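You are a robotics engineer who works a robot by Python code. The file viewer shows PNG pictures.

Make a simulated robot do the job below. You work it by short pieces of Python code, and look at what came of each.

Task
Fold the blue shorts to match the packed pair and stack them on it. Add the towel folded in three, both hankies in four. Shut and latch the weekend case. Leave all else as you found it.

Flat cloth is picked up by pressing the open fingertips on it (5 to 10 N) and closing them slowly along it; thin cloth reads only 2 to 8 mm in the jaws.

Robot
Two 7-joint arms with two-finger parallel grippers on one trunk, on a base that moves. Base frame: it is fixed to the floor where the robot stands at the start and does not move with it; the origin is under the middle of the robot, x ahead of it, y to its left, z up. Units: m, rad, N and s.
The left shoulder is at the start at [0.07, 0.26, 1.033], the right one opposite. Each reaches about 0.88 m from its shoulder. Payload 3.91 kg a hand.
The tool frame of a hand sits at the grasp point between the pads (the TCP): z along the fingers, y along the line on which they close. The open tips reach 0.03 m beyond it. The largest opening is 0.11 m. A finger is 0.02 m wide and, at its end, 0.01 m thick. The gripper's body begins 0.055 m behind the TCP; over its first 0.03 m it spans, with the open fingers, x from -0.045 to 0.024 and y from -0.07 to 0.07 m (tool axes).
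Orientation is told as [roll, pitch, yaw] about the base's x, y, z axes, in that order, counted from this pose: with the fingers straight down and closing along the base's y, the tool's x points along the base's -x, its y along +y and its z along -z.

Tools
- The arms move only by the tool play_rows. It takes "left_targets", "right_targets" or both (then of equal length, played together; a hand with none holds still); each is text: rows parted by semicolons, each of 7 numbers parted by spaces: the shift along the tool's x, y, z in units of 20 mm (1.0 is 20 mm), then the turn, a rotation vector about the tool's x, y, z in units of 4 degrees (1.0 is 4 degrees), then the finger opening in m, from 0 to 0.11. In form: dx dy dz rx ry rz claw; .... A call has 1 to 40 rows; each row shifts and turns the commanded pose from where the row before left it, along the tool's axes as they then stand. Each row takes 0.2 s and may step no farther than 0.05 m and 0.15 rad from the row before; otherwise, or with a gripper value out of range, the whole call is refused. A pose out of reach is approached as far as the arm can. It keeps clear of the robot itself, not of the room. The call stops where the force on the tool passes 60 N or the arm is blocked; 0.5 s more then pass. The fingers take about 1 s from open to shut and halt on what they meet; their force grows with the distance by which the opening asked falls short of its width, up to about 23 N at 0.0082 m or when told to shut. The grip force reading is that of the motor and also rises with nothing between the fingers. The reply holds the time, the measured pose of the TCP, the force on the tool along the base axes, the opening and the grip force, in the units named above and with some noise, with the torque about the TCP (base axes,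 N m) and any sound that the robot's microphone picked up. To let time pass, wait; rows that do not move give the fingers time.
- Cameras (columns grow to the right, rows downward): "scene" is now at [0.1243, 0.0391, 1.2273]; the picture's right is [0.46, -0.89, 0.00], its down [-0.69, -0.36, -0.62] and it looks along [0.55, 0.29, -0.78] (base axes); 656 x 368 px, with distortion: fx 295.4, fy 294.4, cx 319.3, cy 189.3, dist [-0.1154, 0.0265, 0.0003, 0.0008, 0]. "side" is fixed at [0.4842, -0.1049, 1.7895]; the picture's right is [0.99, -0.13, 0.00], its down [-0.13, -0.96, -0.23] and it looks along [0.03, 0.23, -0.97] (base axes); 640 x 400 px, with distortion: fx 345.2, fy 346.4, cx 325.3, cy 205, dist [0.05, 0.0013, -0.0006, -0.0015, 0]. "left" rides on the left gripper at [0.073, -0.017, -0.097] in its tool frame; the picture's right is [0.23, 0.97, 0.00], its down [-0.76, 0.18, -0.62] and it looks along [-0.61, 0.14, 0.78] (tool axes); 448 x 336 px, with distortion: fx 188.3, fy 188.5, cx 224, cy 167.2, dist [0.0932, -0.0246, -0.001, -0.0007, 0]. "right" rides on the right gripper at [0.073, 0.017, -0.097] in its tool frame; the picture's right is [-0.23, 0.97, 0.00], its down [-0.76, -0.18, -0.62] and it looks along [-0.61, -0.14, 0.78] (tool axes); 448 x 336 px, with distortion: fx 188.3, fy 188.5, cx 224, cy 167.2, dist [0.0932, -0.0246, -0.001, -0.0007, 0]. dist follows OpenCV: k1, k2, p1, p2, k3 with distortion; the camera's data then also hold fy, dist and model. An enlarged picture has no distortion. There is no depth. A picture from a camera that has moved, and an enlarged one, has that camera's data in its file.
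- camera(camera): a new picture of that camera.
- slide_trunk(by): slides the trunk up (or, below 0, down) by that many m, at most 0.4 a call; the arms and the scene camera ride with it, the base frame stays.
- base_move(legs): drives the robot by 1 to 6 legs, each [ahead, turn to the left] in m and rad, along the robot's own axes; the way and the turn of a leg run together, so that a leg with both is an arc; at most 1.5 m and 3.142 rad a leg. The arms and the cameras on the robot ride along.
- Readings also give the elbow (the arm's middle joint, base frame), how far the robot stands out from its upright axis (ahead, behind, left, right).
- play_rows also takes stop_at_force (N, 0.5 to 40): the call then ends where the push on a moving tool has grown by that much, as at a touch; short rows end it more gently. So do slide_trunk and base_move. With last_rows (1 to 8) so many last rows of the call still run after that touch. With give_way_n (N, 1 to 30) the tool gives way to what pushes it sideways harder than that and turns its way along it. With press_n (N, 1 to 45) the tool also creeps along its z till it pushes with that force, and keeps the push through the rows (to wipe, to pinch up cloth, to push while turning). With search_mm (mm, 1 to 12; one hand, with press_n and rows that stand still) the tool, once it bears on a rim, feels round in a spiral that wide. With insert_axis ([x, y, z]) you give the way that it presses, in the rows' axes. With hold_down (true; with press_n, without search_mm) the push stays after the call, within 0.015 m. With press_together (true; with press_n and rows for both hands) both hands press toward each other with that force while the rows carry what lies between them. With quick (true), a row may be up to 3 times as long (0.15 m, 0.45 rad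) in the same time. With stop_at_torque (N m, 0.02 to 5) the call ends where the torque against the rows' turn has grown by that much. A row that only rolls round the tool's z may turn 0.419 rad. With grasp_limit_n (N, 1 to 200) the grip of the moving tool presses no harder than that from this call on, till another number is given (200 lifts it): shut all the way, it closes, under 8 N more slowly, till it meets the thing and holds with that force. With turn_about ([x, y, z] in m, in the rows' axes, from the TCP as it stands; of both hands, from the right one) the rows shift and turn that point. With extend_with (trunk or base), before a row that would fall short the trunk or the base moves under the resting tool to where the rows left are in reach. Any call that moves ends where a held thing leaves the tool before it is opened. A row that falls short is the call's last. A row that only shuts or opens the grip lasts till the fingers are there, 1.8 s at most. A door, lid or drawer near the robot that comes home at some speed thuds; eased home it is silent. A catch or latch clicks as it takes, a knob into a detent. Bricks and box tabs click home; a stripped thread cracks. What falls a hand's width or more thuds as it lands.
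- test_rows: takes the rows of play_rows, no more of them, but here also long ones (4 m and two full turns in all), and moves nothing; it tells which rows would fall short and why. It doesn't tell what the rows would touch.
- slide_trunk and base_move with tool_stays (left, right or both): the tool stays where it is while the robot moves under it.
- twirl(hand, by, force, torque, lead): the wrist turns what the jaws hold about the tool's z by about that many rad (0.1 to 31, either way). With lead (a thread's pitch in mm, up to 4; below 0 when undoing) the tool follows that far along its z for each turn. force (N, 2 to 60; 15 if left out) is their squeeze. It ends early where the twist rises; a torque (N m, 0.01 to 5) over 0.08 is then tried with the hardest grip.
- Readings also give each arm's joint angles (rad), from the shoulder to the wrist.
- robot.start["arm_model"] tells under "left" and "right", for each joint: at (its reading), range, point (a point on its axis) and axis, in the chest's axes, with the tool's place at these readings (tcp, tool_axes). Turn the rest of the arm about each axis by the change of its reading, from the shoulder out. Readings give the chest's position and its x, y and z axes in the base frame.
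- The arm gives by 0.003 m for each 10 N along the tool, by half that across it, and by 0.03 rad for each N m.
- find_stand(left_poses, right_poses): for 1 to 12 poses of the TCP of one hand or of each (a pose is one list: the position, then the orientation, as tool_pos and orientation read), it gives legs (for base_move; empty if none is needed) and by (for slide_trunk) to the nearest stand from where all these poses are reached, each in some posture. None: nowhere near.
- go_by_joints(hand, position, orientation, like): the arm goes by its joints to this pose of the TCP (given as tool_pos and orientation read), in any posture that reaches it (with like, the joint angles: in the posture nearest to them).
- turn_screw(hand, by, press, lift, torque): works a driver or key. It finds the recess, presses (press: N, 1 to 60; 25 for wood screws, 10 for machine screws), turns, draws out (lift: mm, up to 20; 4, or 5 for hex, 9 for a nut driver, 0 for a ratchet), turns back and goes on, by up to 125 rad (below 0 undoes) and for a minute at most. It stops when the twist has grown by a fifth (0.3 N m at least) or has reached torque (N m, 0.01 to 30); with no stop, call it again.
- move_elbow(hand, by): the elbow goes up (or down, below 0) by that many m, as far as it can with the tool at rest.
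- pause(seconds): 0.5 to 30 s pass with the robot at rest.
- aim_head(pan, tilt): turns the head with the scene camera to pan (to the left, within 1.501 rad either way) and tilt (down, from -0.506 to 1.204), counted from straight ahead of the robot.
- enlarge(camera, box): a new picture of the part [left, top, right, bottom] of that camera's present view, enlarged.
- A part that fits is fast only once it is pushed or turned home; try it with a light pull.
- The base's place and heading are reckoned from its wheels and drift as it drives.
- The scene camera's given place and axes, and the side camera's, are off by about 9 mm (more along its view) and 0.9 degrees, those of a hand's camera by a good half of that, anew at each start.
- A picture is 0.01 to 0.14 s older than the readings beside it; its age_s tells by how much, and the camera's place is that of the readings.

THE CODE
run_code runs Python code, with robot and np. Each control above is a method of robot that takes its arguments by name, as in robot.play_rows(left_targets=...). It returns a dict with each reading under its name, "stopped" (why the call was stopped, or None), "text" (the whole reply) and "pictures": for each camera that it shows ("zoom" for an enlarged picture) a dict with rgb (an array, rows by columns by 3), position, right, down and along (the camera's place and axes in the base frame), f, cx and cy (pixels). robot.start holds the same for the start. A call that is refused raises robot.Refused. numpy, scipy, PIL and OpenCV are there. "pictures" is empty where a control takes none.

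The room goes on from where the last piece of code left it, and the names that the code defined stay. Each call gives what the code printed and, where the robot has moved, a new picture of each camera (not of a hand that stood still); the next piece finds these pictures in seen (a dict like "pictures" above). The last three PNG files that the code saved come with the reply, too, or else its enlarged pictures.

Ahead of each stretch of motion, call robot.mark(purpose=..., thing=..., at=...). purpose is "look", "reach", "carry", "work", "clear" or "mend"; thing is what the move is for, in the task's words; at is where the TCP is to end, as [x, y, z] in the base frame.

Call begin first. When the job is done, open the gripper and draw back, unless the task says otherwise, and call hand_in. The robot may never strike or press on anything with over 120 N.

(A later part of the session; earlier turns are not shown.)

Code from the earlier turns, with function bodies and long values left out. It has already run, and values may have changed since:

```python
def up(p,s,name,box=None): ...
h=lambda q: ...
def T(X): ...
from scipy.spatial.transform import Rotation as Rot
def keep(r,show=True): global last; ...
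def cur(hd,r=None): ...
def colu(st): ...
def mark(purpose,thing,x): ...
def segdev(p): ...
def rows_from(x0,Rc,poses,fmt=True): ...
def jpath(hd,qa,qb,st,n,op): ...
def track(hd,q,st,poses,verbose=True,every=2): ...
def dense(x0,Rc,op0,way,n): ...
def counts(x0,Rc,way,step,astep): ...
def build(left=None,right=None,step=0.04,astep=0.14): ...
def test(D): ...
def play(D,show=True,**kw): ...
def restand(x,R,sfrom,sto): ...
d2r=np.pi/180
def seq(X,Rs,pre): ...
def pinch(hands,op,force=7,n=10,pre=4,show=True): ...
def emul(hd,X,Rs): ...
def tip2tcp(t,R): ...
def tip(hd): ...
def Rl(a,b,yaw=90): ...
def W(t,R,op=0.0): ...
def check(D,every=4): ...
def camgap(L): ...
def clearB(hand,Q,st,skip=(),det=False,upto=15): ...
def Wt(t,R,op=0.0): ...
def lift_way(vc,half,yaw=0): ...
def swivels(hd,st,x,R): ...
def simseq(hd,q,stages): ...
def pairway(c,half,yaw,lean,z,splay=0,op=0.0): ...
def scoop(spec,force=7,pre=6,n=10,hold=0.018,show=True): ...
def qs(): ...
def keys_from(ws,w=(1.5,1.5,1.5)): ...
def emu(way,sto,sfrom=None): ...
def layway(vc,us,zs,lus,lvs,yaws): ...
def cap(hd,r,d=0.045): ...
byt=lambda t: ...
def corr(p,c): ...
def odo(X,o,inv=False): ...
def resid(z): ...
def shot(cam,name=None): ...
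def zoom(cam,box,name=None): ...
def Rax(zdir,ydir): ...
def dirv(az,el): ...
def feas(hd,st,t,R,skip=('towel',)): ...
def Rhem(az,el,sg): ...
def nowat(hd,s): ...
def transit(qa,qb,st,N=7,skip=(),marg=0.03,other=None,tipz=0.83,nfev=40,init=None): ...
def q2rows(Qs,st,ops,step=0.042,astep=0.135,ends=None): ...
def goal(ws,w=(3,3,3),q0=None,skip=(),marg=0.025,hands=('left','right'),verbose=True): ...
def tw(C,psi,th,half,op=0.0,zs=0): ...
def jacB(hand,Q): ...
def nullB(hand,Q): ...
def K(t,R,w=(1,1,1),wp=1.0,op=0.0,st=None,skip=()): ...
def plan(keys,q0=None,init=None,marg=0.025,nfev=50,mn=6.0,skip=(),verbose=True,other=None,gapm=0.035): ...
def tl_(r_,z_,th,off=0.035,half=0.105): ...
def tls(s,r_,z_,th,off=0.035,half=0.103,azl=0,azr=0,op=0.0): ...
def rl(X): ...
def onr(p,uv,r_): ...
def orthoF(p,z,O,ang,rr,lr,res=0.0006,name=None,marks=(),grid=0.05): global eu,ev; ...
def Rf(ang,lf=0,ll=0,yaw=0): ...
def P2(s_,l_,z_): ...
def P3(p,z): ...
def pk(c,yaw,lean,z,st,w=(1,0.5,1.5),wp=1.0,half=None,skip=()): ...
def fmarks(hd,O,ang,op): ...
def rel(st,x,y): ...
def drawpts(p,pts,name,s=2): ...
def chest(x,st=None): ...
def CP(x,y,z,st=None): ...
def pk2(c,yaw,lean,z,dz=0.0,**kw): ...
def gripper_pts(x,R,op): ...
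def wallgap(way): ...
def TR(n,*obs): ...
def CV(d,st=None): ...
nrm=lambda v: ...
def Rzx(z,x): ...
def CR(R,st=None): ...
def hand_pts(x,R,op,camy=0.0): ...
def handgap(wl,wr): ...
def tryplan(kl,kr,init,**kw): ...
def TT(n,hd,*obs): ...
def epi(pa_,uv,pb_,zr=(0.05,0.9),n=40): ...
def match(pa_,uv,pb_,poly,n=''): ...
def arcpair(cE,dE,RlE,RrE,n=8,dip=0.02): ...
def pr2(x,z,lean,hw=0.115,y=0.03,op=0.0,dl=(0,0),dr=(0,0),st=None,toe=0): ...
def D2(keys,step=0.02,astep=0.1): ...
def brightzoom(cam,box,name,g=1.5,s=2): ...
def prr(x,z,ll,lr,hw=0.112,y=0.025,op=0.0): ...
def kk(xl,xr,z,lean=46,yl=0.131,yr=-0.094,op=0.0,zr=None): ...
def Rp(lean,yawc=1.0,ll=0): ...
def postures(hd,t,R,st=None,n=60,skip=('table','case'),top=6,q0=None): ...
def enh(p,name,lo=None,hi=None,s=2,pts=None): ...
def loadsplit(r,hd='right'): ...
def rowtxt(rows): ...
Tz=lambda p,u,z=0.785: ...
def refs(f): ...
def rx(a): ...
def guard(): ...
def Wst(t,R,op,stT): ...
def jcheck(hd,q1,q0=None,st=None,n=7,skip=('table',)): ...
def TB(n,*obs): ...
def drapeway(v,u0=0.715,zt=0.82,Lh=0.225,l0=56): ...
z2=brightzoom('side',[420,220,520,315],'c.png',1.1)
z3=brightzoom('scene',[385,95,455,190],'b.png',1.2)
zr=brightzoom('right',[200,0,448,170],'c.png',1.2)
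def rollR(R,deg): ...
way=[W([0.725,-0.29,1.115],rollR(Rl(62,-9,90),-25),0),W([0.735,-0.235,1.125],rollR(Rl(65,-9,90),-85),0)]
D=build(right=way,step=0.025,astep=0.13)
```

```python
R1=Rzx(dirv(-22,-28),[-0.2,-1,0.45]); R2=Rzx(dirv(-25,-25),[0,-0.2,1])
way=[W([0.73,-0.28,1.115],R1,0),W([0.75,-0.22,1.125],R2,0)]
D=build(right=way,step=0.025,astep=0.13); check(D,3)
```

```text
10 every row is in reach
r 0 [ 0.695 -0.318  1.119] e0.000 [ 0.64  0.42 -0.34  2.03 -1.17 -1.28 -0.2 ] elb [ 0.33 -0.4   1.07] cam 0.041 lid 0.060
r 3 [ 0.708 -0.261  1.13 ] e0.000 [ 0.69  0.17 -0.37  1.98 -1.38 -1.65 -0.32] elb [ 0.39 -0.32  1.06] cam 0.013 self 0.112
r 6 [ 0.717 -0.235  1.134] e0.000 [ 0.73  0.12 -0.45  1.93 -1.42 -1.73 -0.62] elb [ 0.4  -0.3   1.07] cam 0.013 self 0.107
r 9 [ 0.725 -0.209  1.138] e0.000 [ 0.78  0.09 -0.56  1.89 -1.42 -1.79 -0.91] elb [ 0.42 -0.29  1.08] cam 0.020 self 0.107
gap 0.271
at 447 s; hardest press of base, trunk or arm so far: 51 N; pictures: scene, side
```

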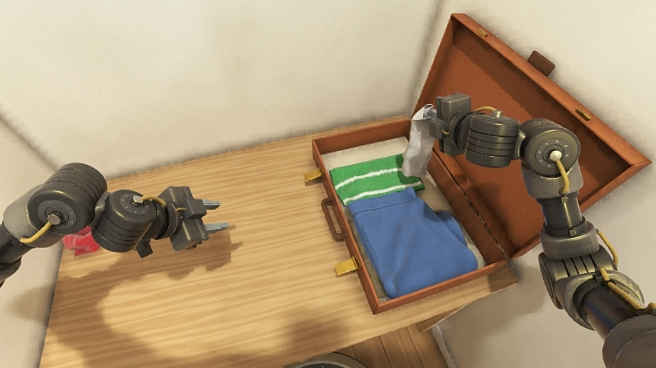

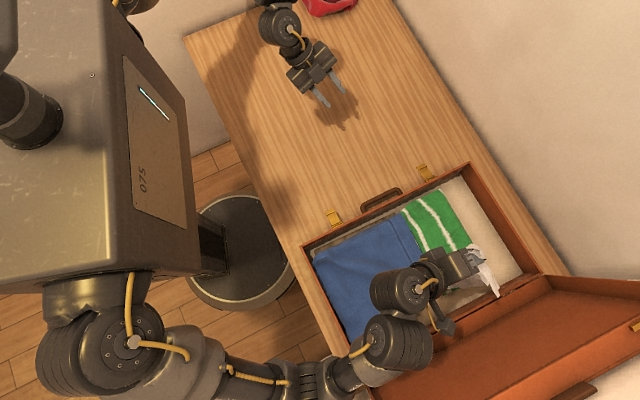

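```python
R1=Rzx(dirv(-16,-27),[-0.1,-1,0.5]); R2=Rzx(dirv(-18,-25),[0,-0.15,1])
way=[W([0.73,-0.285,1.115],R1,0),W([0.75,-0.225,1.125],R2,0)]
D=build(right=way,step=0.025,astep=0.12)
if check(D,3):
    mark('mend','white hanky',way[-1][0]); play(D)
    z3=brightzoom('scene',[335,85,455,205],'a.png',1.15); z2=brightzoom('side',[400,180,510,290],'c.png',1.1)
```

```text
11 every row is in reach
r 0 [ 0.694 -0.32   1.119] e0.000 [ 0.63  0.45 -0.35  2.03 -1.1  -1.22 -0.28] elb [ 0.32 -0.41  1.07] cam 0.045 lid 0.055
r 3 [ 0.707 -0.27   1.13 ] e0.000 [ 0.74  0.38 -0.56  2.03 -1.1  -1.44 -0.42] elb [ 0.36 -0.39  1.09] cam 0.030 lid 0.065
r 6 [ 0.714 -0.247  1.133] e0.000 [ 0.78  0.31 -0.6   2.   -1.25 -1.51 -0.62] elb [ 0.39 -0.37  1.09] cam 0.028 lid 0.079
r 9 [ 0.722 -0.224  1.137] e0.000 [ 0.82  0.24 -0.62  1.95 -1.37 -1.58 -0.84] elb [ 0.41 -0.35  1.1 ] cam 0.031 lid 0.101
r 10 [ 0.724 -0.217  1.138] e0.000 [ 0.83  0.21 -0.63  1.94 -1.4  -1.6  -0.92] elb [ 0.41 -0.34  1.1 ] cam 0.033 lid 0.108
gap 0.291
t 450.0 stopped: None stand [ 0.162  0.076 -0.298  1.334]
  l [0.6504 0.1642 1.0123] lean [ 25. -34.] yaw-79 open 0.04 grip 0.1 F [-0.3  0.  -0.5] q [ 0.65  0.93 -0.79  2.36 -1.2  -0.68  1.31] rail 0.079
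  r [ 0.7246 -0.2164  1.1383] lean [ 64. -34.] yaw158 open 0.0022 grip 22.7 F [ 0.5  0.5 -0.3] q [ 0.84  0.28 -0.72  1.96 -1.17 -1.58 -1.05] cam 0.040
   > right joints allow a turn about the tool's z of: [5.585, -2.094]
   > hardest press of base, trunk or arm so far: 51 N
at 451 s; hardest press of base, trunk or arm so far: 51 N; pictures: scene, right, side, a.png, c.png
```

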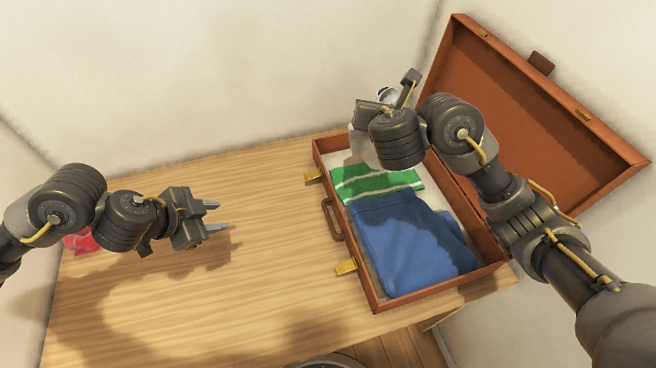

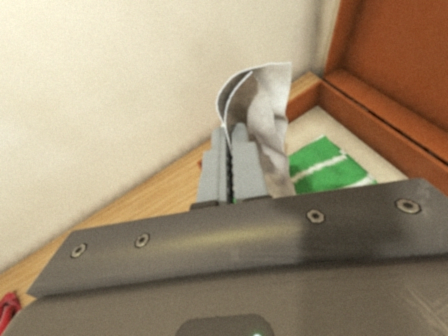

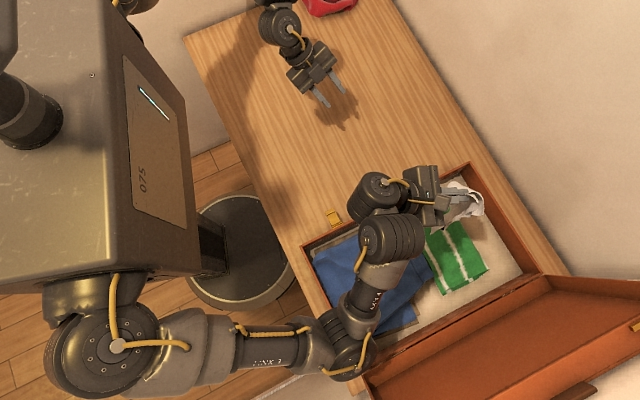

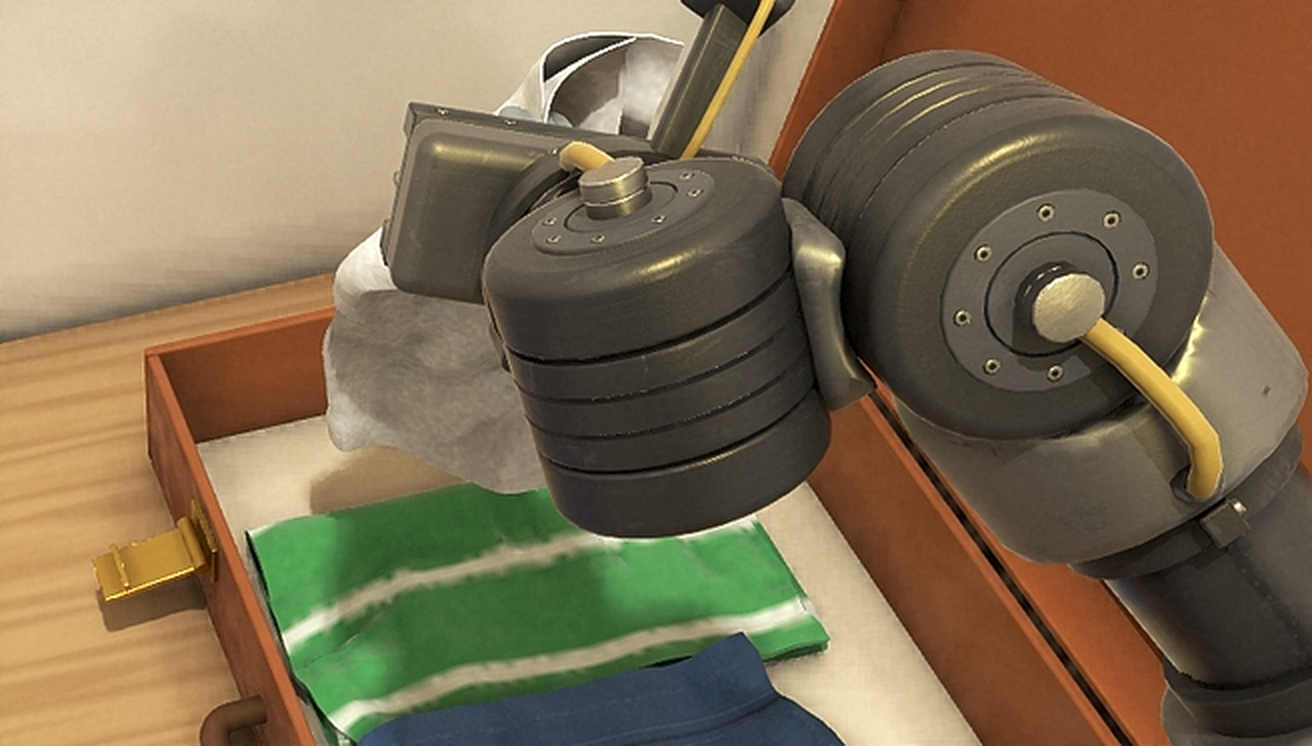

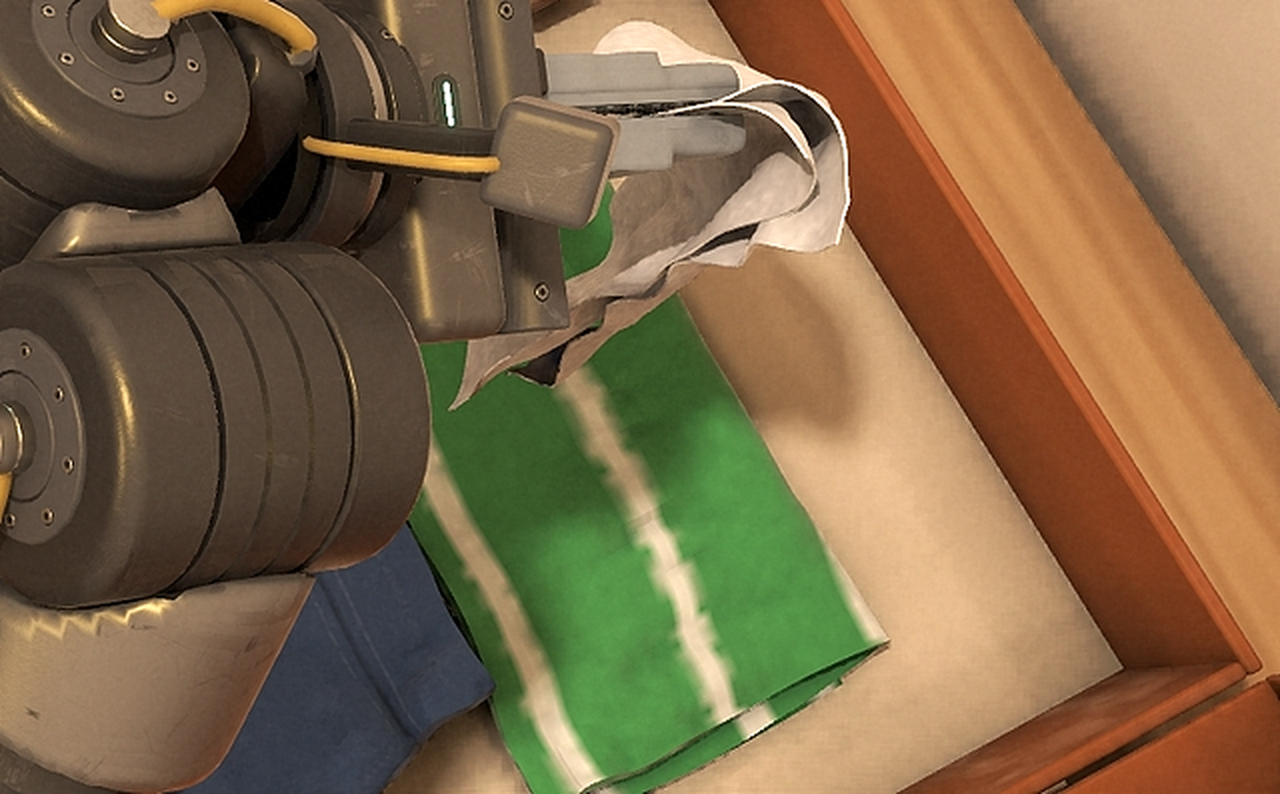

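```python
way=[W([0.73,-0.285,1.11],R1,0),W([0.715,-0.34,1.085],rollR(Rl(54,-10,90),-6),0)]
D=build(right=way,step=0.025,astep=0.11)
if check(D,3):
    mark('carry','white hanky',way[-1][0]); play(D); robot.pause(seconds=0.5)
    z3=brightzoom('scene',[370,90,470,195],'a.png',1.15); z2=brightzoom('side',[420,220,520,315],'c.png',1.1); pr=shot('right'); up(pr,2,'b.png')
```

```text
12 every row is in reach
r 0 [ 0.722 -0.223  1.137] e0.000 [ 0.83  0.3  -0.71  1.97 -1.13 -1.56 -0.99] elb [ 0.4  -0.37  1.1 ] cam 0.038 lid 0.082
r 3 [ 0.716 -0.244  1.132] e0.000 [ 0.8   0.36 -0.69  2.01 -1.02 -1.51 -0.79] elb [ 0.38 -0.38  1.1 ] cam 0.034 lid 0.065
r 6 [ 0.709 -0.264  1.127] e0.000 [ 0.75  0.42 -0.66  2.03 -0.9  -1.45 -0.62] elb [ 0.36 -0.4   1.09] cam 0.033 lid 0.057
r 9 [ 0.7   -0.297  1.116] e0.000 [ 0.57  0.29 -0.27  2.03 -1.02 -1.39 -0.64] elb [ 0.34 -0.35  1.04] cam 0.038 lid 0.099
r 11 [ 0.691 -0.336  1.102] e0.000 [ 0.59 -0.28  0.59  1.96 -1.42 -1.51 -1.16] elb [ 0.4  -0.17  1.04] self 0.044 cam 0.048
gap 0.299
t 458.3 stopped: None stand [ 0.161  0.075 -0.298  1.333]
  l [0.65   0.1638 1.0124] lean [ 26. -34.] yaw-78 open 0.04 grip 0.2 F [-0.4 -0.2 -0.5] q [ 0.65  0.93 -0.79  2.36 -1.2  -0.68  1.31] rail 0.079
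  r [ 0.6911 -0.3352  1.1025] lean [ 54. -15.] yaw107 open 0.0022 grip 23.3 F [ 0.6  0.2 -0.6] q [ 0.41 -0.18  0.13  2.03  0.04 -1.48 -2.16] self 0.026
   > right joints allow a turn about the tool's z of: [6.109, -0.349]
   > hardest press of base, trunk or arm so far: 51 N
at 460 s; hardest press of base, trunk or arm so far: 51 N; pictures: scene, right, side, a.png, c.png, b.png
```

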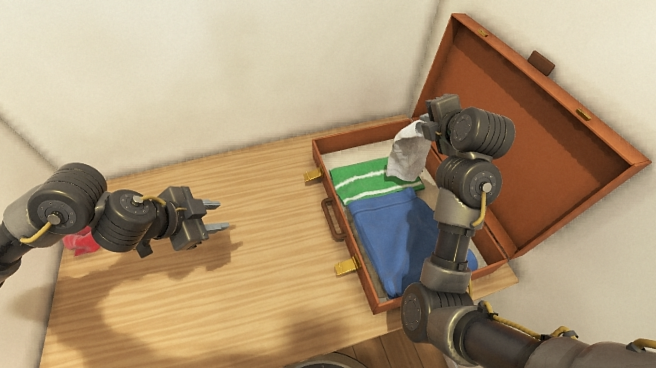

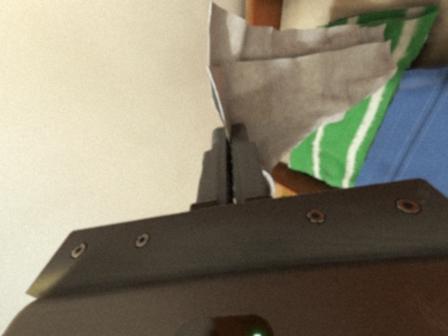

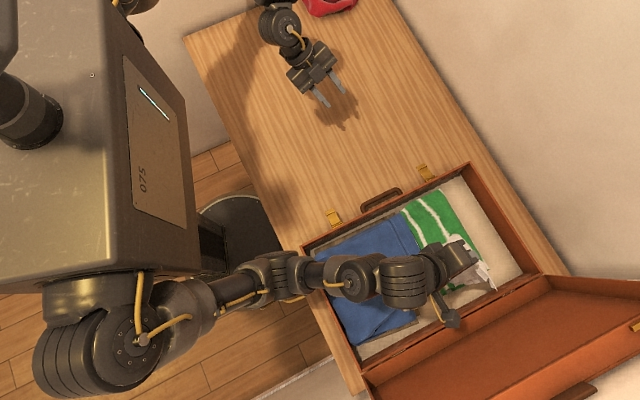

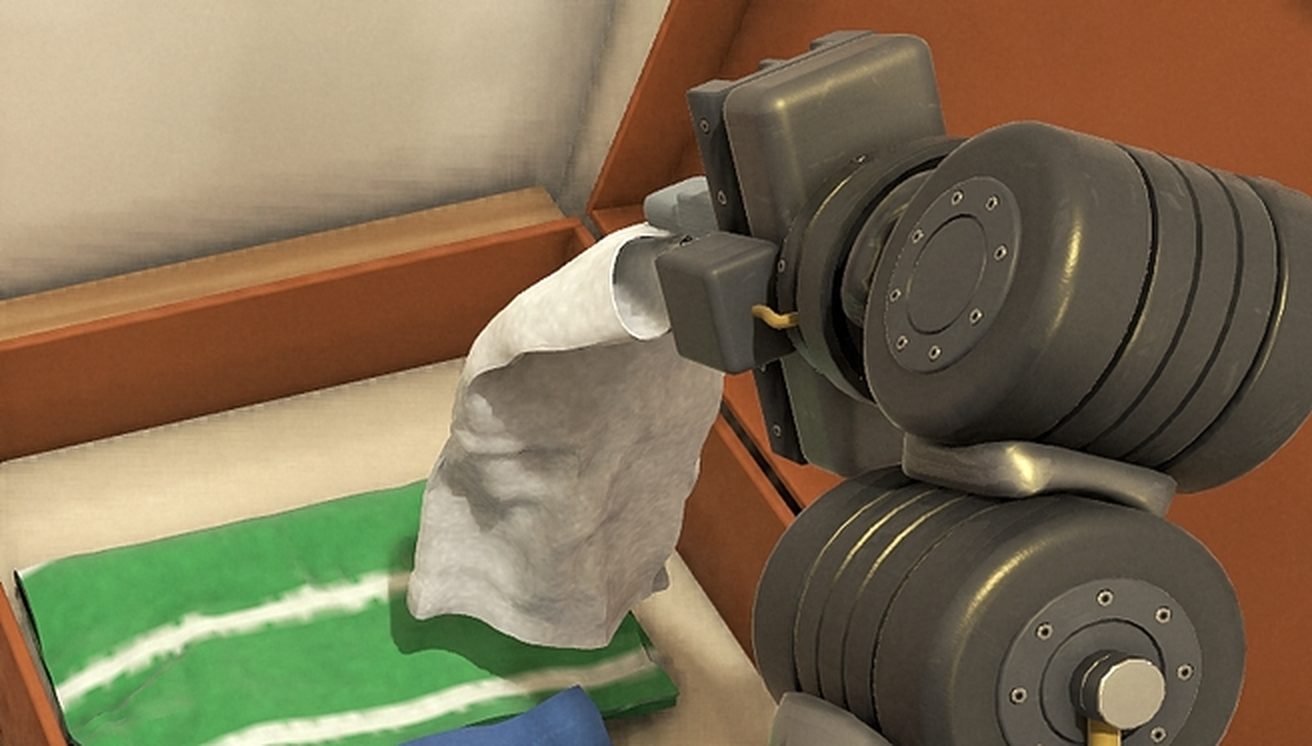

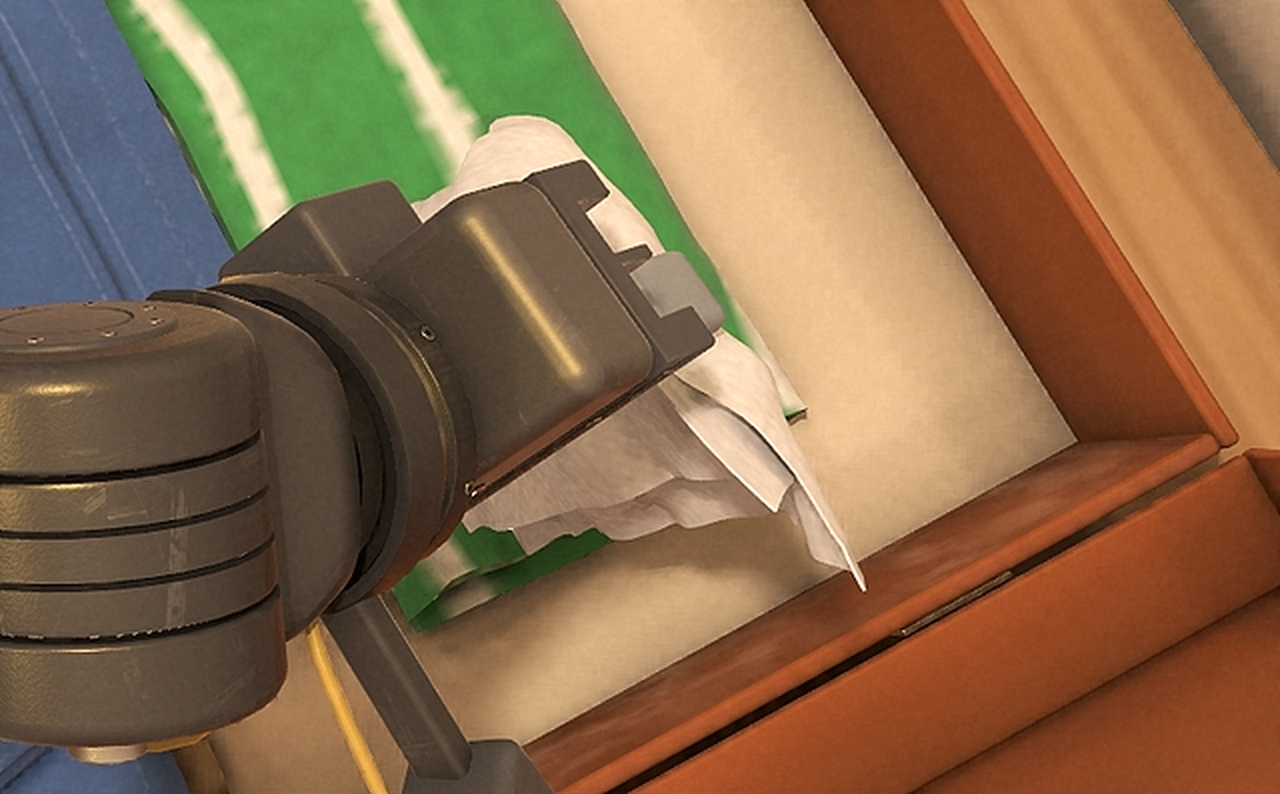

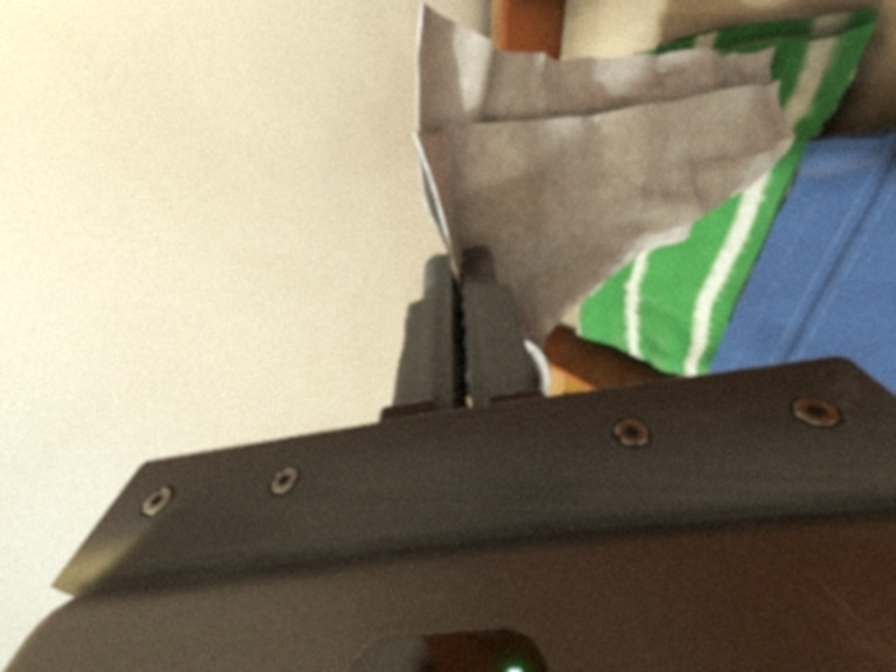

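```python
print(tip('right'),T(last['right_elbow']))
TB('far corner',(z3,h((668,585))),(pr,h((775,46))))
TB('near corner',(z3,h((633,608))),(pr,h((778,83))))
TB('bulge',(z3,h((600,648))),(pr,h((795,137))))
for u in [(415,615),(412,585)]: TB('fold end',(z3,h(u)),(pr,h((690,238))))
TB('towel far right',(z2,h((806,410))),(pr,h((655,52))))
TB('towel near right',(z3,h((677,695))),(pr,h((877,12))))
TB('towel far left',(z3,h((17,570))),(pr,h((578,332))))
v=-0.338
D=build(right=[W([0.715,v,1.055],rollR(Rl(52,-10,90),-3),0),W([0.745,v,1.025],Rl(50,-9,90),0),W([0.86,v,0.925],Rl(42,-9,90),0),W([0.745,v,0.845],Rl(45,-9,90),0)],step=0.02); check(D,3)
```

```text
[ 0.7152 -0.3398  1.0852] [ 0.3416 -0.184   1.005 ]
far corner [ 0.722 -0.413  0.86 ] [0.0013 0.0013]
near corner [ 0.716 -0.395  0.856] [0.0021 0.0021]
bulge [ 0.698 -0.368  0.861] [0.0024 0.0024]
fold end [ 0.738 -0.304  0.857] [0.0032 0.0032]
fold end [ 0.74  -0.304  0.868] [0.009 0.009]
towel far right [ 0.918 -0.441  0.654] [0.0031 0.0031]
towel near right [ 0.7   -0.425  0.802] [0.0024 0.0024]
towel far left [ 0.848 -0.161  0.814] [0.0017 0.0017]
21 right hand would fall short: row 2 (row 2: the arm would meet the robot's body; short by 0.01 m and 0.017 rad; another posture of the arm reaches the last pose; with extend_with the robot looks for a place from which the rows are in reach)
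r 0 [ 0.691 -0.334  1.088] e0.000 [ 0.39 -0.18  0.12  2.01  0.05 -1.46 -2.15] elb [ 0.34 -0.18  1.  ] self 0.024 lid 0.058
r 3 [ 0.712 -0.334  1.054] e0.000 [ 0.4  -0.18  0.11  1.88  0.08 -1.38 -2.1 ] elb [ 0.34 -0.18  1.  ] self 0.025 lid 0.058
r 6 [ 0.752 -0.334  1.02 ] e0.000 [ 0.46 -0.16  0.07  1.67  0.12 -1.28 -2.07] elb [ 0.35 -0.2   1.01] self 0.036 lid 0.058
r 9 [ 0.796 -0.334  0.983] e0.000 [ 0.55 -0.15  0.04  1.41  0.14 -1.15 -2.05] elb [ 0.38 -0.21  1.03] self 0.052 lid 0.058
r 12 [ 0.84  -0.334  0.947] e0.000 [ 0.68 -0.14  0.04  1.07  0.15 -1.   -2.02] elb [ 0.42 -0.22  1.06] lid 0.058 case 0.067
r 15 [ 0.796 -0.334  0.917] e0.000 [ 0.53 -0.14  0.07  1.24  0.11 -0.99 -2.04] elb [ 0.37 -0.21  1.03] case 0.035 self 0.049
r 18 [ 0.753 -0.334  0.886] e0.000 [ 0.39 -0.15  0.12  1.36  0.04 -0.96 -2.04] elb [ 0.33 -0.19  1.  ] case 0.003 self 0.029
r 20 [ 0.724 -0.334  0.866] e0.000 [ 0.31 -0.16  0.16  1.42 -0.01 -0.93 -2.04] elb [ 0.3  -0.18  0.99] case -0.018 self 0.020
gap 0.338
at 460 s; hardest press of base, trunk or arm so far: 51 N; pictures: scene, side
```

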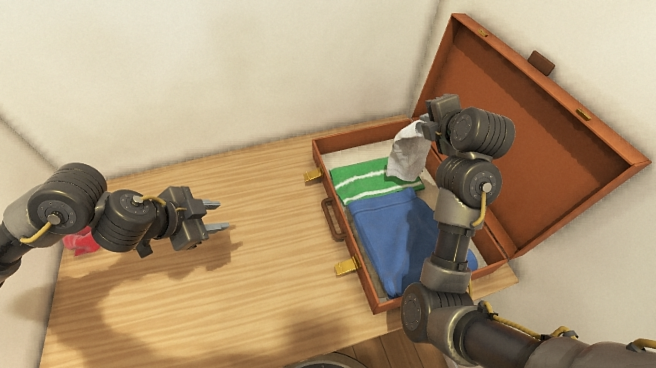

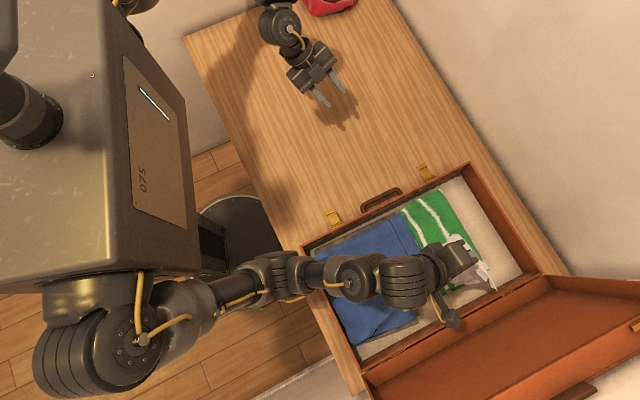

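```python
mark('carry','white hanky',cur('right')[0])
keep(robot.move_elbow(hand='right',by=-0.02)); print(T(last['right_elbow']))
D=build(right=[W([0.715,v,1.055],rollR(Rl(52,-10,90),-3),0),W([0.745,v,1.025],Rl(50,-9,90),0),W([0.86,v,0.925],Rl(42,-9,90),0),W([0.745,v,0.845],Rl(45,-9,90),0)],step=0.02); check(D,3)
```

```text
t 460.8 stopped: None stand [ 0.162  0.075 -0.298  1.333]
  l [0.6502 0.164  1.0123] lean [ 26. -34.] yaw-78 open 0.04 grip 0.1 F [-0.3 -0.1 -0.4] q [ 0.65  0.93 -0.79  2.36 -1.2  -0.68  1.31] rail 0.079
  r [ 0.6913 -0.3348  1.1026] lean [ 54. -15.] yaw107 open 0.0022 grip 22.9 F [ 0.3  0.4 -0.4] q [ 0.42 -0.18  0.13  2.03  0.04 -1.48 -2.17] self 0.026
   > hardest press of base, trunk or arm so far: 51 N
[ 0.3416 -0.184   1.005 ]
21 right hand would fall short: row 2 (row 2: the arm would meet the robot's body; short by 0.01 m and 0.017 rad; another posture of the arm reaches the last pose; with extend_with the robot looks for a place from which the rows are in reach)
r 0 [ 0.691 -0.334  1.088] e0.000 [ 0.4  -0.18  0.12  2.01  0.05 -1.46 -2.15] elb [ 0.34 -0.18  1.  ] self 0.024 lid 0.058
r 3 [ 0.712 -0.334  1.054] e0.000 [ 0.4  -0.18  0.11  1.88  0.08 -1.38 -2.1 ] elb [ 0.34 -0.18  1.  ] self 0.025 lid 0.058
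r 6 [ 0.752 -0.334  1.02 ] e0.000 [ 0.46 -0.16  0.07  1.67  0.12 -1.28 -2.07] elb [ 0.35 -0.2   1.01] self 0.036 lid 0.058
r 9 [ 0.796 -0.334  0.983] e0.000 [ 0.55 -0.15  0.04  1.41  0.14 -1.15 -2.05] elb [ 0.38 -0.21  1.03] self 0.052 lid 0.058
r 12 [ 0.84  -0.334  0.947] e0.000 [ 0.68 -0.14  0.04  1.07  0.15 -1.   -2.02] elb [ 0.42 -0.22  1.06] lid 0.058 case 0.067
r 15 [ 0.796 -0.334  0.917] e0.000 [ 0.53 -0.14  0.07  1.24  0.11 -0.99 -2.04] elb [ 0.37 -0.21  1.03] case 0.035 self 0.049
r 18 [ 0.753 -0.334  0.886] e0.000 [ 0.39 -0.15  0.12  1.36  0.04 -0.96 -2.04] elb [ 0.33 -0.19  1.  ] case 0.003 self 0.029
r 20 [ 0.724 -0.334  0.866] e0.000 [ 0.31 -0.16  0.16  1.42 -0.01 -0.93 -2.04] elb [ 0.3  -0.18  0.99] case -0.018 self 0.020
gap 0.338
at 461 s; hardest press of base, trunk or arm so far: 51 N; pictures: scene, side
```

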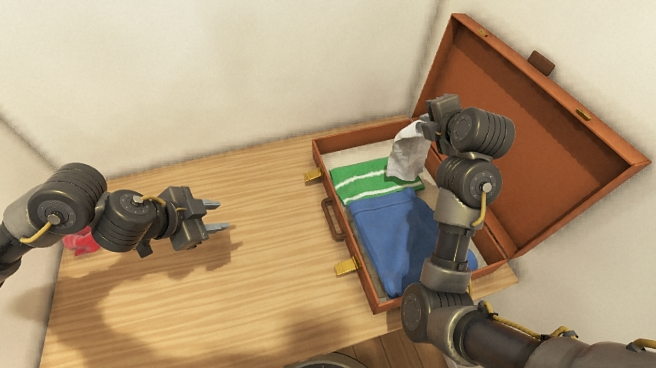

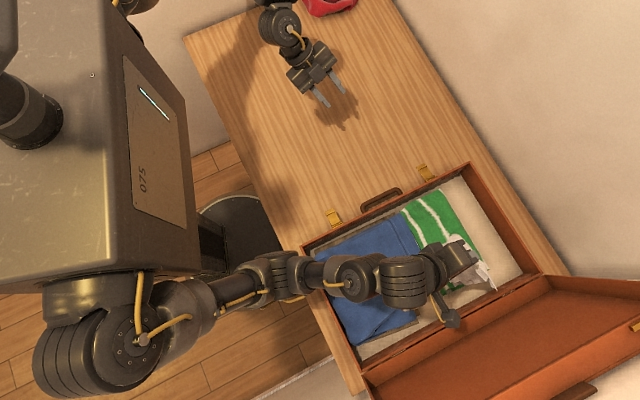

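```python
for l1,ll,ro in [(46,-8,-6),(42,-8,-6),(48,-4,-6)]:
    way=[W([0.72,v,1.058],rollR(Rl(l1,ll,90),ro),0),W([0.752,v,1.028],rollR(Rl(l1-2,ll,90),ro/2),0),W([0.865,v,0.925],Rl(40,-8,90),0),W([0.745,v,0.845],Rl(45,-8,90),0)]
    D=build(right=way,step=0.02); print(l1,ll,ro); check(D,7)
```

```text
46 -8 -6
21 every row is in reach
r 0 [ 0.695 -0.335  1.091] e0.000 [ 0.43 -0.15  0.1   1.98  0.05 -1.53 -2.13] elb [ 0.34 -0.2   1.01] self 0.034 lid 0.056
r 7 [ 0.774 -0.334  1.011] e0.000 [ 0.54 -0.1   0.01  1.54  0.1  -1.33 -2.  ] elb [ 0.37 -0.22  1.03] lid 0.056 self 0.056
r 14 [ 0.815 -0.334  0.927] e0.000 [ 0.6  -0.12  0.04  1.16  0.09 -1.03 -1.97] elb [ 0.39 -0.22  1.04] case 0.049 lid 0.056
r 20 [ 0.724 -0.334  0.866] e0.000 [ 0.31 -0.14  0.15  1.42 -0.06 -0.94 -1.98] elb [ 0.3  -0.19  0.98] case -0.018 self 0.024
gap 0.345
42 -8 -6
21 every row is in reach
r 0 [ 0.696 -0.335  1.091] e0.000 [ 0.45 -0.11  0.06  1.97  0.06 -1.57 -2.09] elb [ 0.35 -0.21  1.01] self 0.042 lid 0.056
r 7 [ 0.775 -0.334  1.012] e0.000 [ 0.57 -0.08 -0.03  1.52  0.1  -1.37 -1.96] elb [ 0.38 -0.23  1.03] lid 0.056 self 0.062
r 14 [ 0.815 -0.334  0.927] e0.000 [ 0.6  -0.11  0.02  1.16  0.07 -1.03 -1.94] elb [ 0.39 -0.22  1.04] case 0.049 lid 0.056
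r 20 [ 0.724 -0.334  0.866] e0.000 [ 0.31 -0.12  0.13  1.42 -0.07 -0.94 -1.94] elb [ 0.3  -0.2   0.98] case -0.018 self 0.027
gap 0.348
48 -4 -6
21 right hand would fall short: row 5, 6, 7, 8, 9, 10, 11, 12, 13, 14, 15, 16, 17, 18, 19, 20, 21 (row 5: the arm would meet the robot's body; short by 0.015 m and 0.017 rad; another posture of the arm reaches the last pose; with extend_with the robot looks for a place from which the rows are in reach)
r 0 [ 0.695 -0.335  1.09 ] e0.000 [ 0.44 -0.24  0.21  1.99  0.02 -1.53 -2.23] elb [ 0.35 -0.17  1.01] self 0.024 lid 0.052
r 7 [ 0.774 -0.335  1.011] e0.000 [ 0.55 -0.18  0.12  1.54  0.11 -1.32 -2.12] elb [ 0.38 -0.2   1.03] self 0.047 lid 0.050
r 14 [ 0.815 -0.334  0.927] e0.000 [ 0.61 -0.16  0.09  1.15  0.14 -1.02 -2.07] elb [ 0.4  -0.21  1.04] case 0.049 lid 0.056
r 20 [ 0.724 -0.334  0.866] e0.000 [ 0.32 -0.19  0.22  1.42 -0.04 -0.94 -2.08] elb [ 0.31 -0.18  0.99] case -0.018 self 0.016
gap 0.313
at 461 s; hardest press of base, trunk or arm so far: 51 N; pictures: scene, side
```

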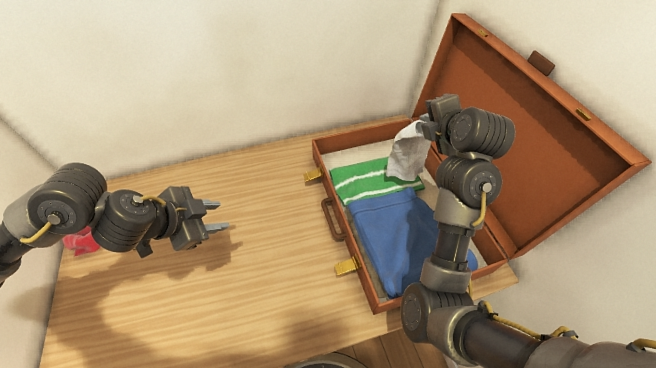

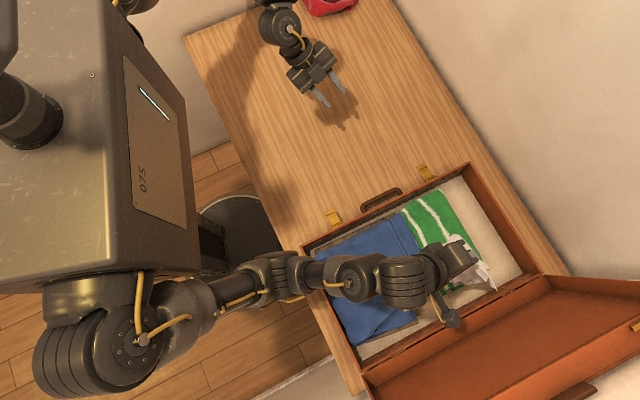

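```python
way=[W([0.716,v,1.056],rollR(Rl(42,-10,90),-6),0),W([0.748,v,1.028],rollR(Rl(40,-10,90),-4),0),W([0.80,v,0.988],rollR(Rl(38,-10,90),-2),0),W([0.862,v,0.925],Rl(36,-10,90),0)]
D=build(right=way,step=0.013)
if check(D,7):
    mark('work','white hanky',way[-1][0]); play(D)
    z3=brightzoom('scene',[350,115,450,205],'a.png',1.15); z2=brightzoom('side',[410,200,520,305],'c.png',1.1); pr=shot('right'); up(pr,2,'b.png')
```

```text
19 every row is in reach
r 0 [ 0.694 -0.334  1.09 ] e0.000 [ 0.44 -0.08  0.02  1.98  0.07 -1.57 -2.06] elb [ 0.34 -0.22  1.  ] self 0.045 lid 0.059
r 7 [ 0.746 -0.333  1.037] e0.000 [ 0.53 -0.02 -0.1   1.67  0.1  -1.5  -1.92] elb [ 0.36 -0.25  1.02] lid 0.060 self 0.066
r 14 [ 0.809 -0.333  0.984] e0.000 [ 0.65 -0.05 -0.12  1.29  0.12 -1.27 -1.88] elb [ 0.4  -0.24  1.05] lid 0.061 self 0.076
r 18 [ 0.844 -0.333  0.949] e0.000 [ 0.75 -0.08 -0.11  0.99  0.12 -1.09 -1.85] elb [ 0.43 -0.24  1.08] lid 0.061 case 0.077
gap 0.356
t 465.1 stopped: None stand [ 0.162  0.075 -0.298  1.334]
  l [0.6503 0.1641 1.0122] lean [ 26. -34.] yaw-78 open 0.04 grip 0.0 F [-0.4 -0.2 -0.3] q [ 0.65  0.93 -0.79  2.36 -1.2  -0.68  1.3 ] rail 0.079
  r [ 0.8444 -0.3327  0.9493] lean [ 36. -11.] yaw94 open 0.0022 grip 23.1 F [ 0.4  0.7 -0.2] q [ 0.75 -0.1  -0.08  0.99  0.15 -1.08 -1.91] lid 0.060
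   > right joints allow a turn about the tool's z of: [1.222, -3.84]
   > hardest press of base, trunk or arm so far: 51 N
at 465 s; hardest press of base, trunk or arm so far: 51 N; pictures: scene, right, side, a.png, c.png, b.png
```

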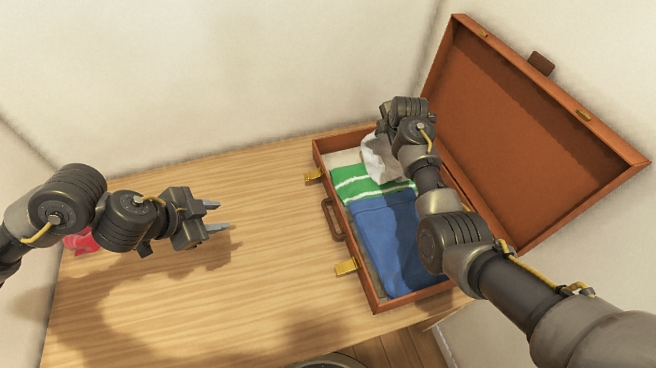

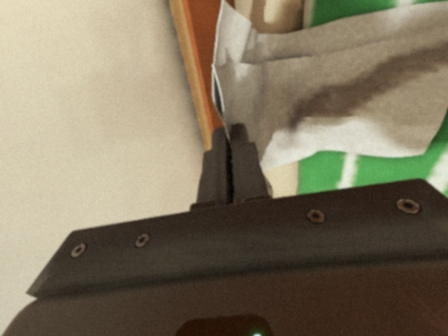

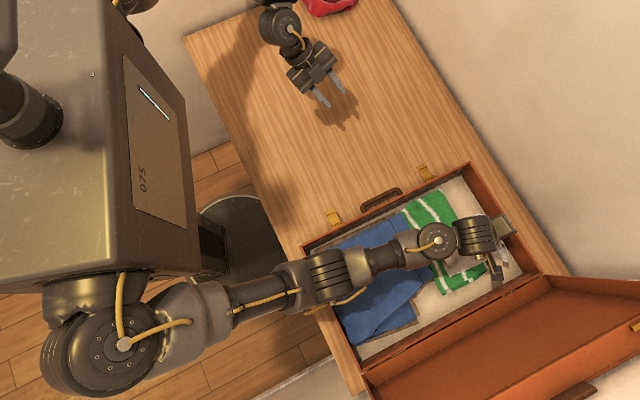

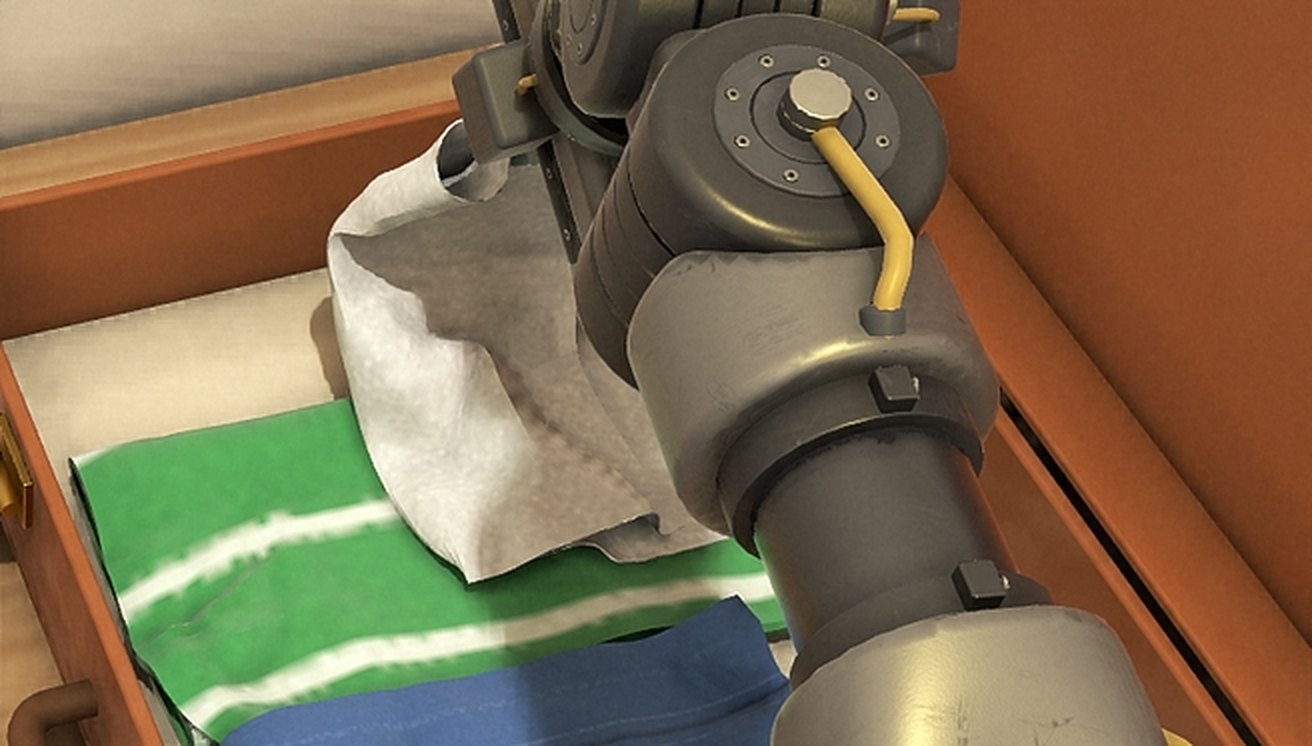

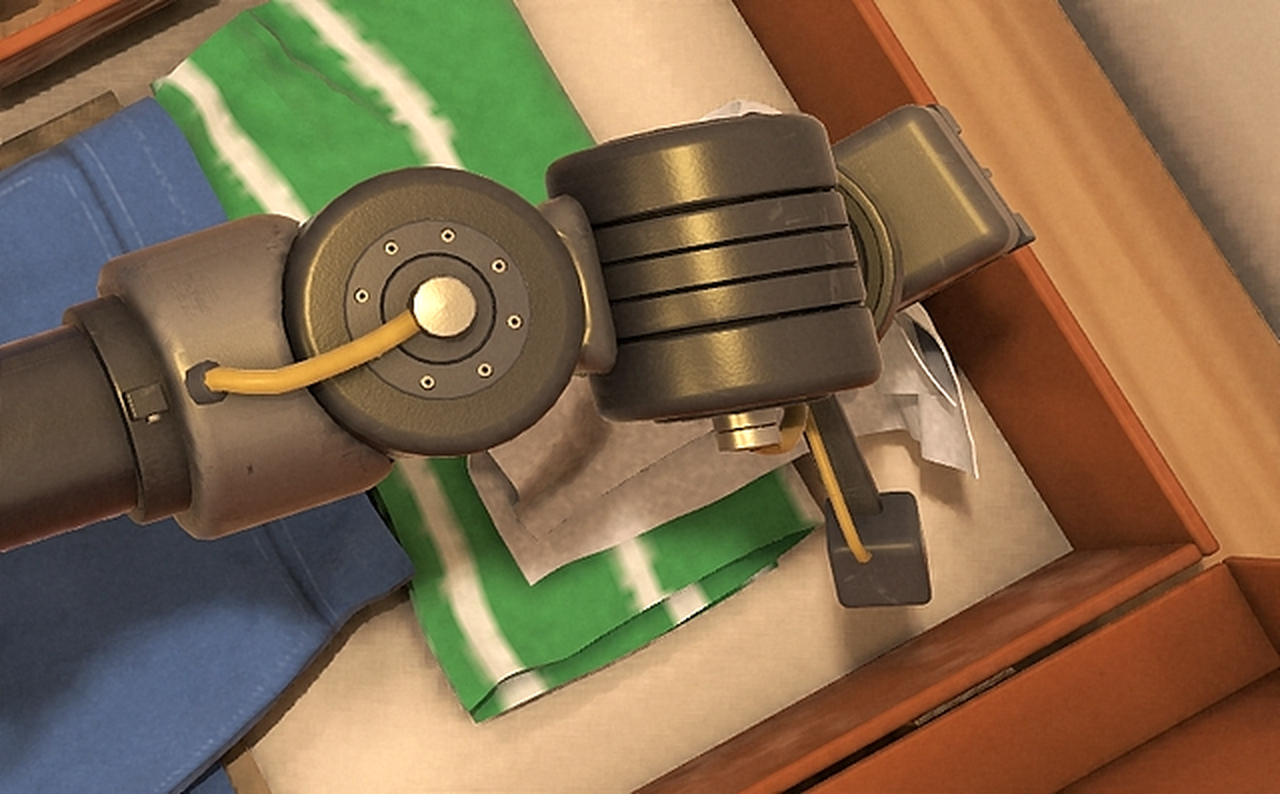

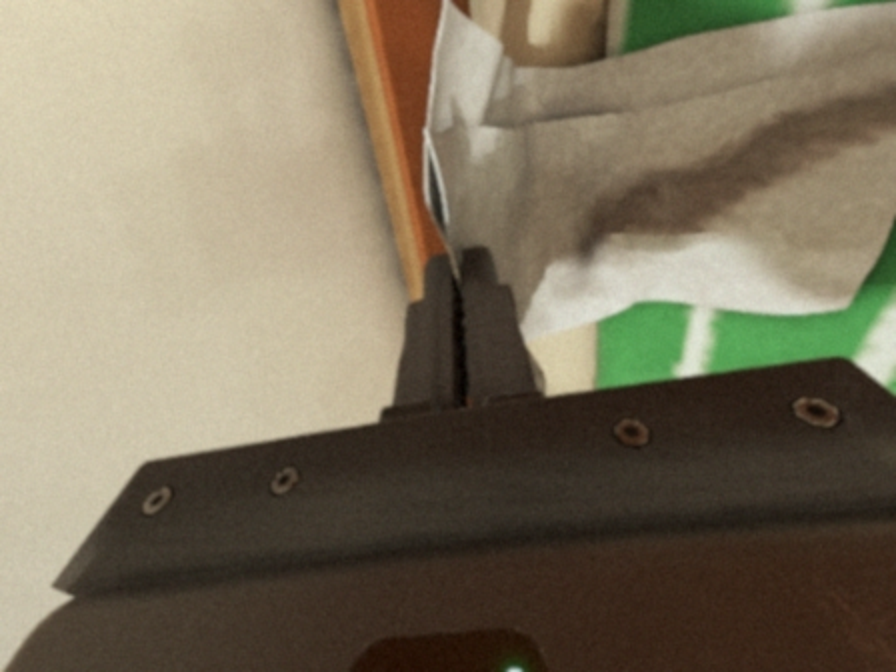

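```python
print(tip('right'))
TB('hem fold end',(z3,h((470,583))),(pr,h((850,307))))
print('far corner',Tz(z2,(533,583),0.818).round(3),'hem mid',Tz(z3,(620,560),0.82).round(3),Tz(z3,(730,538),0.82).round(3))
TB('kink',(z3,h((333,238))),(z2,h((735,100))))
for u in [(440,172),(462,122),(470,200)]: print(u,[Tz(z3,u,z_).round(3) for z_ in (0.89,0.91,0.93)])
TB('edge',(z3,h((357,410))),(pr,h((640,302))))
```

```text
[ 0.862  -0.3374  0.9255]
hem fold end [ 0.746 -0.286  0.813] [0.0024 0.0024]
far corner [ 0.741 -0.387  0.818] hem mid [ 0.736 -0.34   0.82 ] [ 0.734 -0.384  0.82 ]
kink [ 0.868 -0.268  0.885] [0.0014 0.0014]
(440, 172) [array([ 0.883, -0.319,  0.89 ]), array([ 0.865, -0.308,  0.91 ]), array([ 0.846, -0.297,  0.93 ])]
(462, 122) [array([ 0.906, -0.338,  0.89 ]), array([ 0.887, -0.327,  0.91 ]), array([ 0.868, -0.315,  0.93 ])]
(470, 200) [array([ 0.866, -0.324,  0.89 ]), array([ 0.848, -0.313,  0.91 ]), array([ 0.83 , -0.301,  0.93 ])]
edge [ 0.829 -0.277  0.817] [0.0072 0.0072]
at 465 s; hardest press of base, trunk or arm so far: 51 N; pictures: none, as the robot has not moved
```

```python
v=-0.336
way=[W([0.818,v,0.908],rollR(Rl(40,-9,90),14),0),W([0.786,v,0.880],rollR(Rl(45,-9,90),16),0),W([0.770,v,0.858],rollR(Rl(47,-9,90),14),0)]
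D=build(right=way,step=0.012); ok=check(D,3)
print([round(float(hand_pts(*w,camy=0.017)[:,2].min()),3) for w in way], wallgap(D['right']))
```

```text
12 every row is in reach
r 0 [ 0.835 -0.332  0.946] e0.000 [ 0.71 -0.11 -0.05  1.05  0.16 -1.09 -1.89] elb [ 0.42 -0.23  1.07] lid 0.061 case 0.073
r 3 [ 0.808 -0.332  0.934] e0.000 [ 0.6  -0.13  0.01  1.2   0.19 -1.09 -1.85] elb [ 0.39 -0.22  1.04] case 0.059 self 0.060
r 6 [ 0.782 -0.332  0.916] e0.000 [ 0.49 -0.16  0.09  1.3   0.14 -1.03 -1.83] elb [ 0.36 -0.2   1.02] case 0.037 self 0.041
r 9 [ 0.759 -0.332  0.893] e0.000 [ 0.4  -0.18  0.16  1.36  0.05 -0.95 -1.83] elb [ 0.34 -0.18  1.  ] case 0.010 self 0.026
r 11 [ 0.748 -0.332  0.878] e0.000 [ 0.36 -0.18  0.18  1.37 -0.   -0.89 -1.83] elb [ 0.32 -0.18  1.  ] case -0.007 self 0.021
gap 0.343
[0.901, 0.872, 0.85] {'caseL': np.float64(0.12), 'caseF': np.float64(0.088), 'caseR': np.float64(0.073), 'caseN': np.float64(0.209), 'lidrim': np.float64(0.069)}
at 465 s; hardest press of base, trunk or arm so far: 51 N; pictures: scene, side
```

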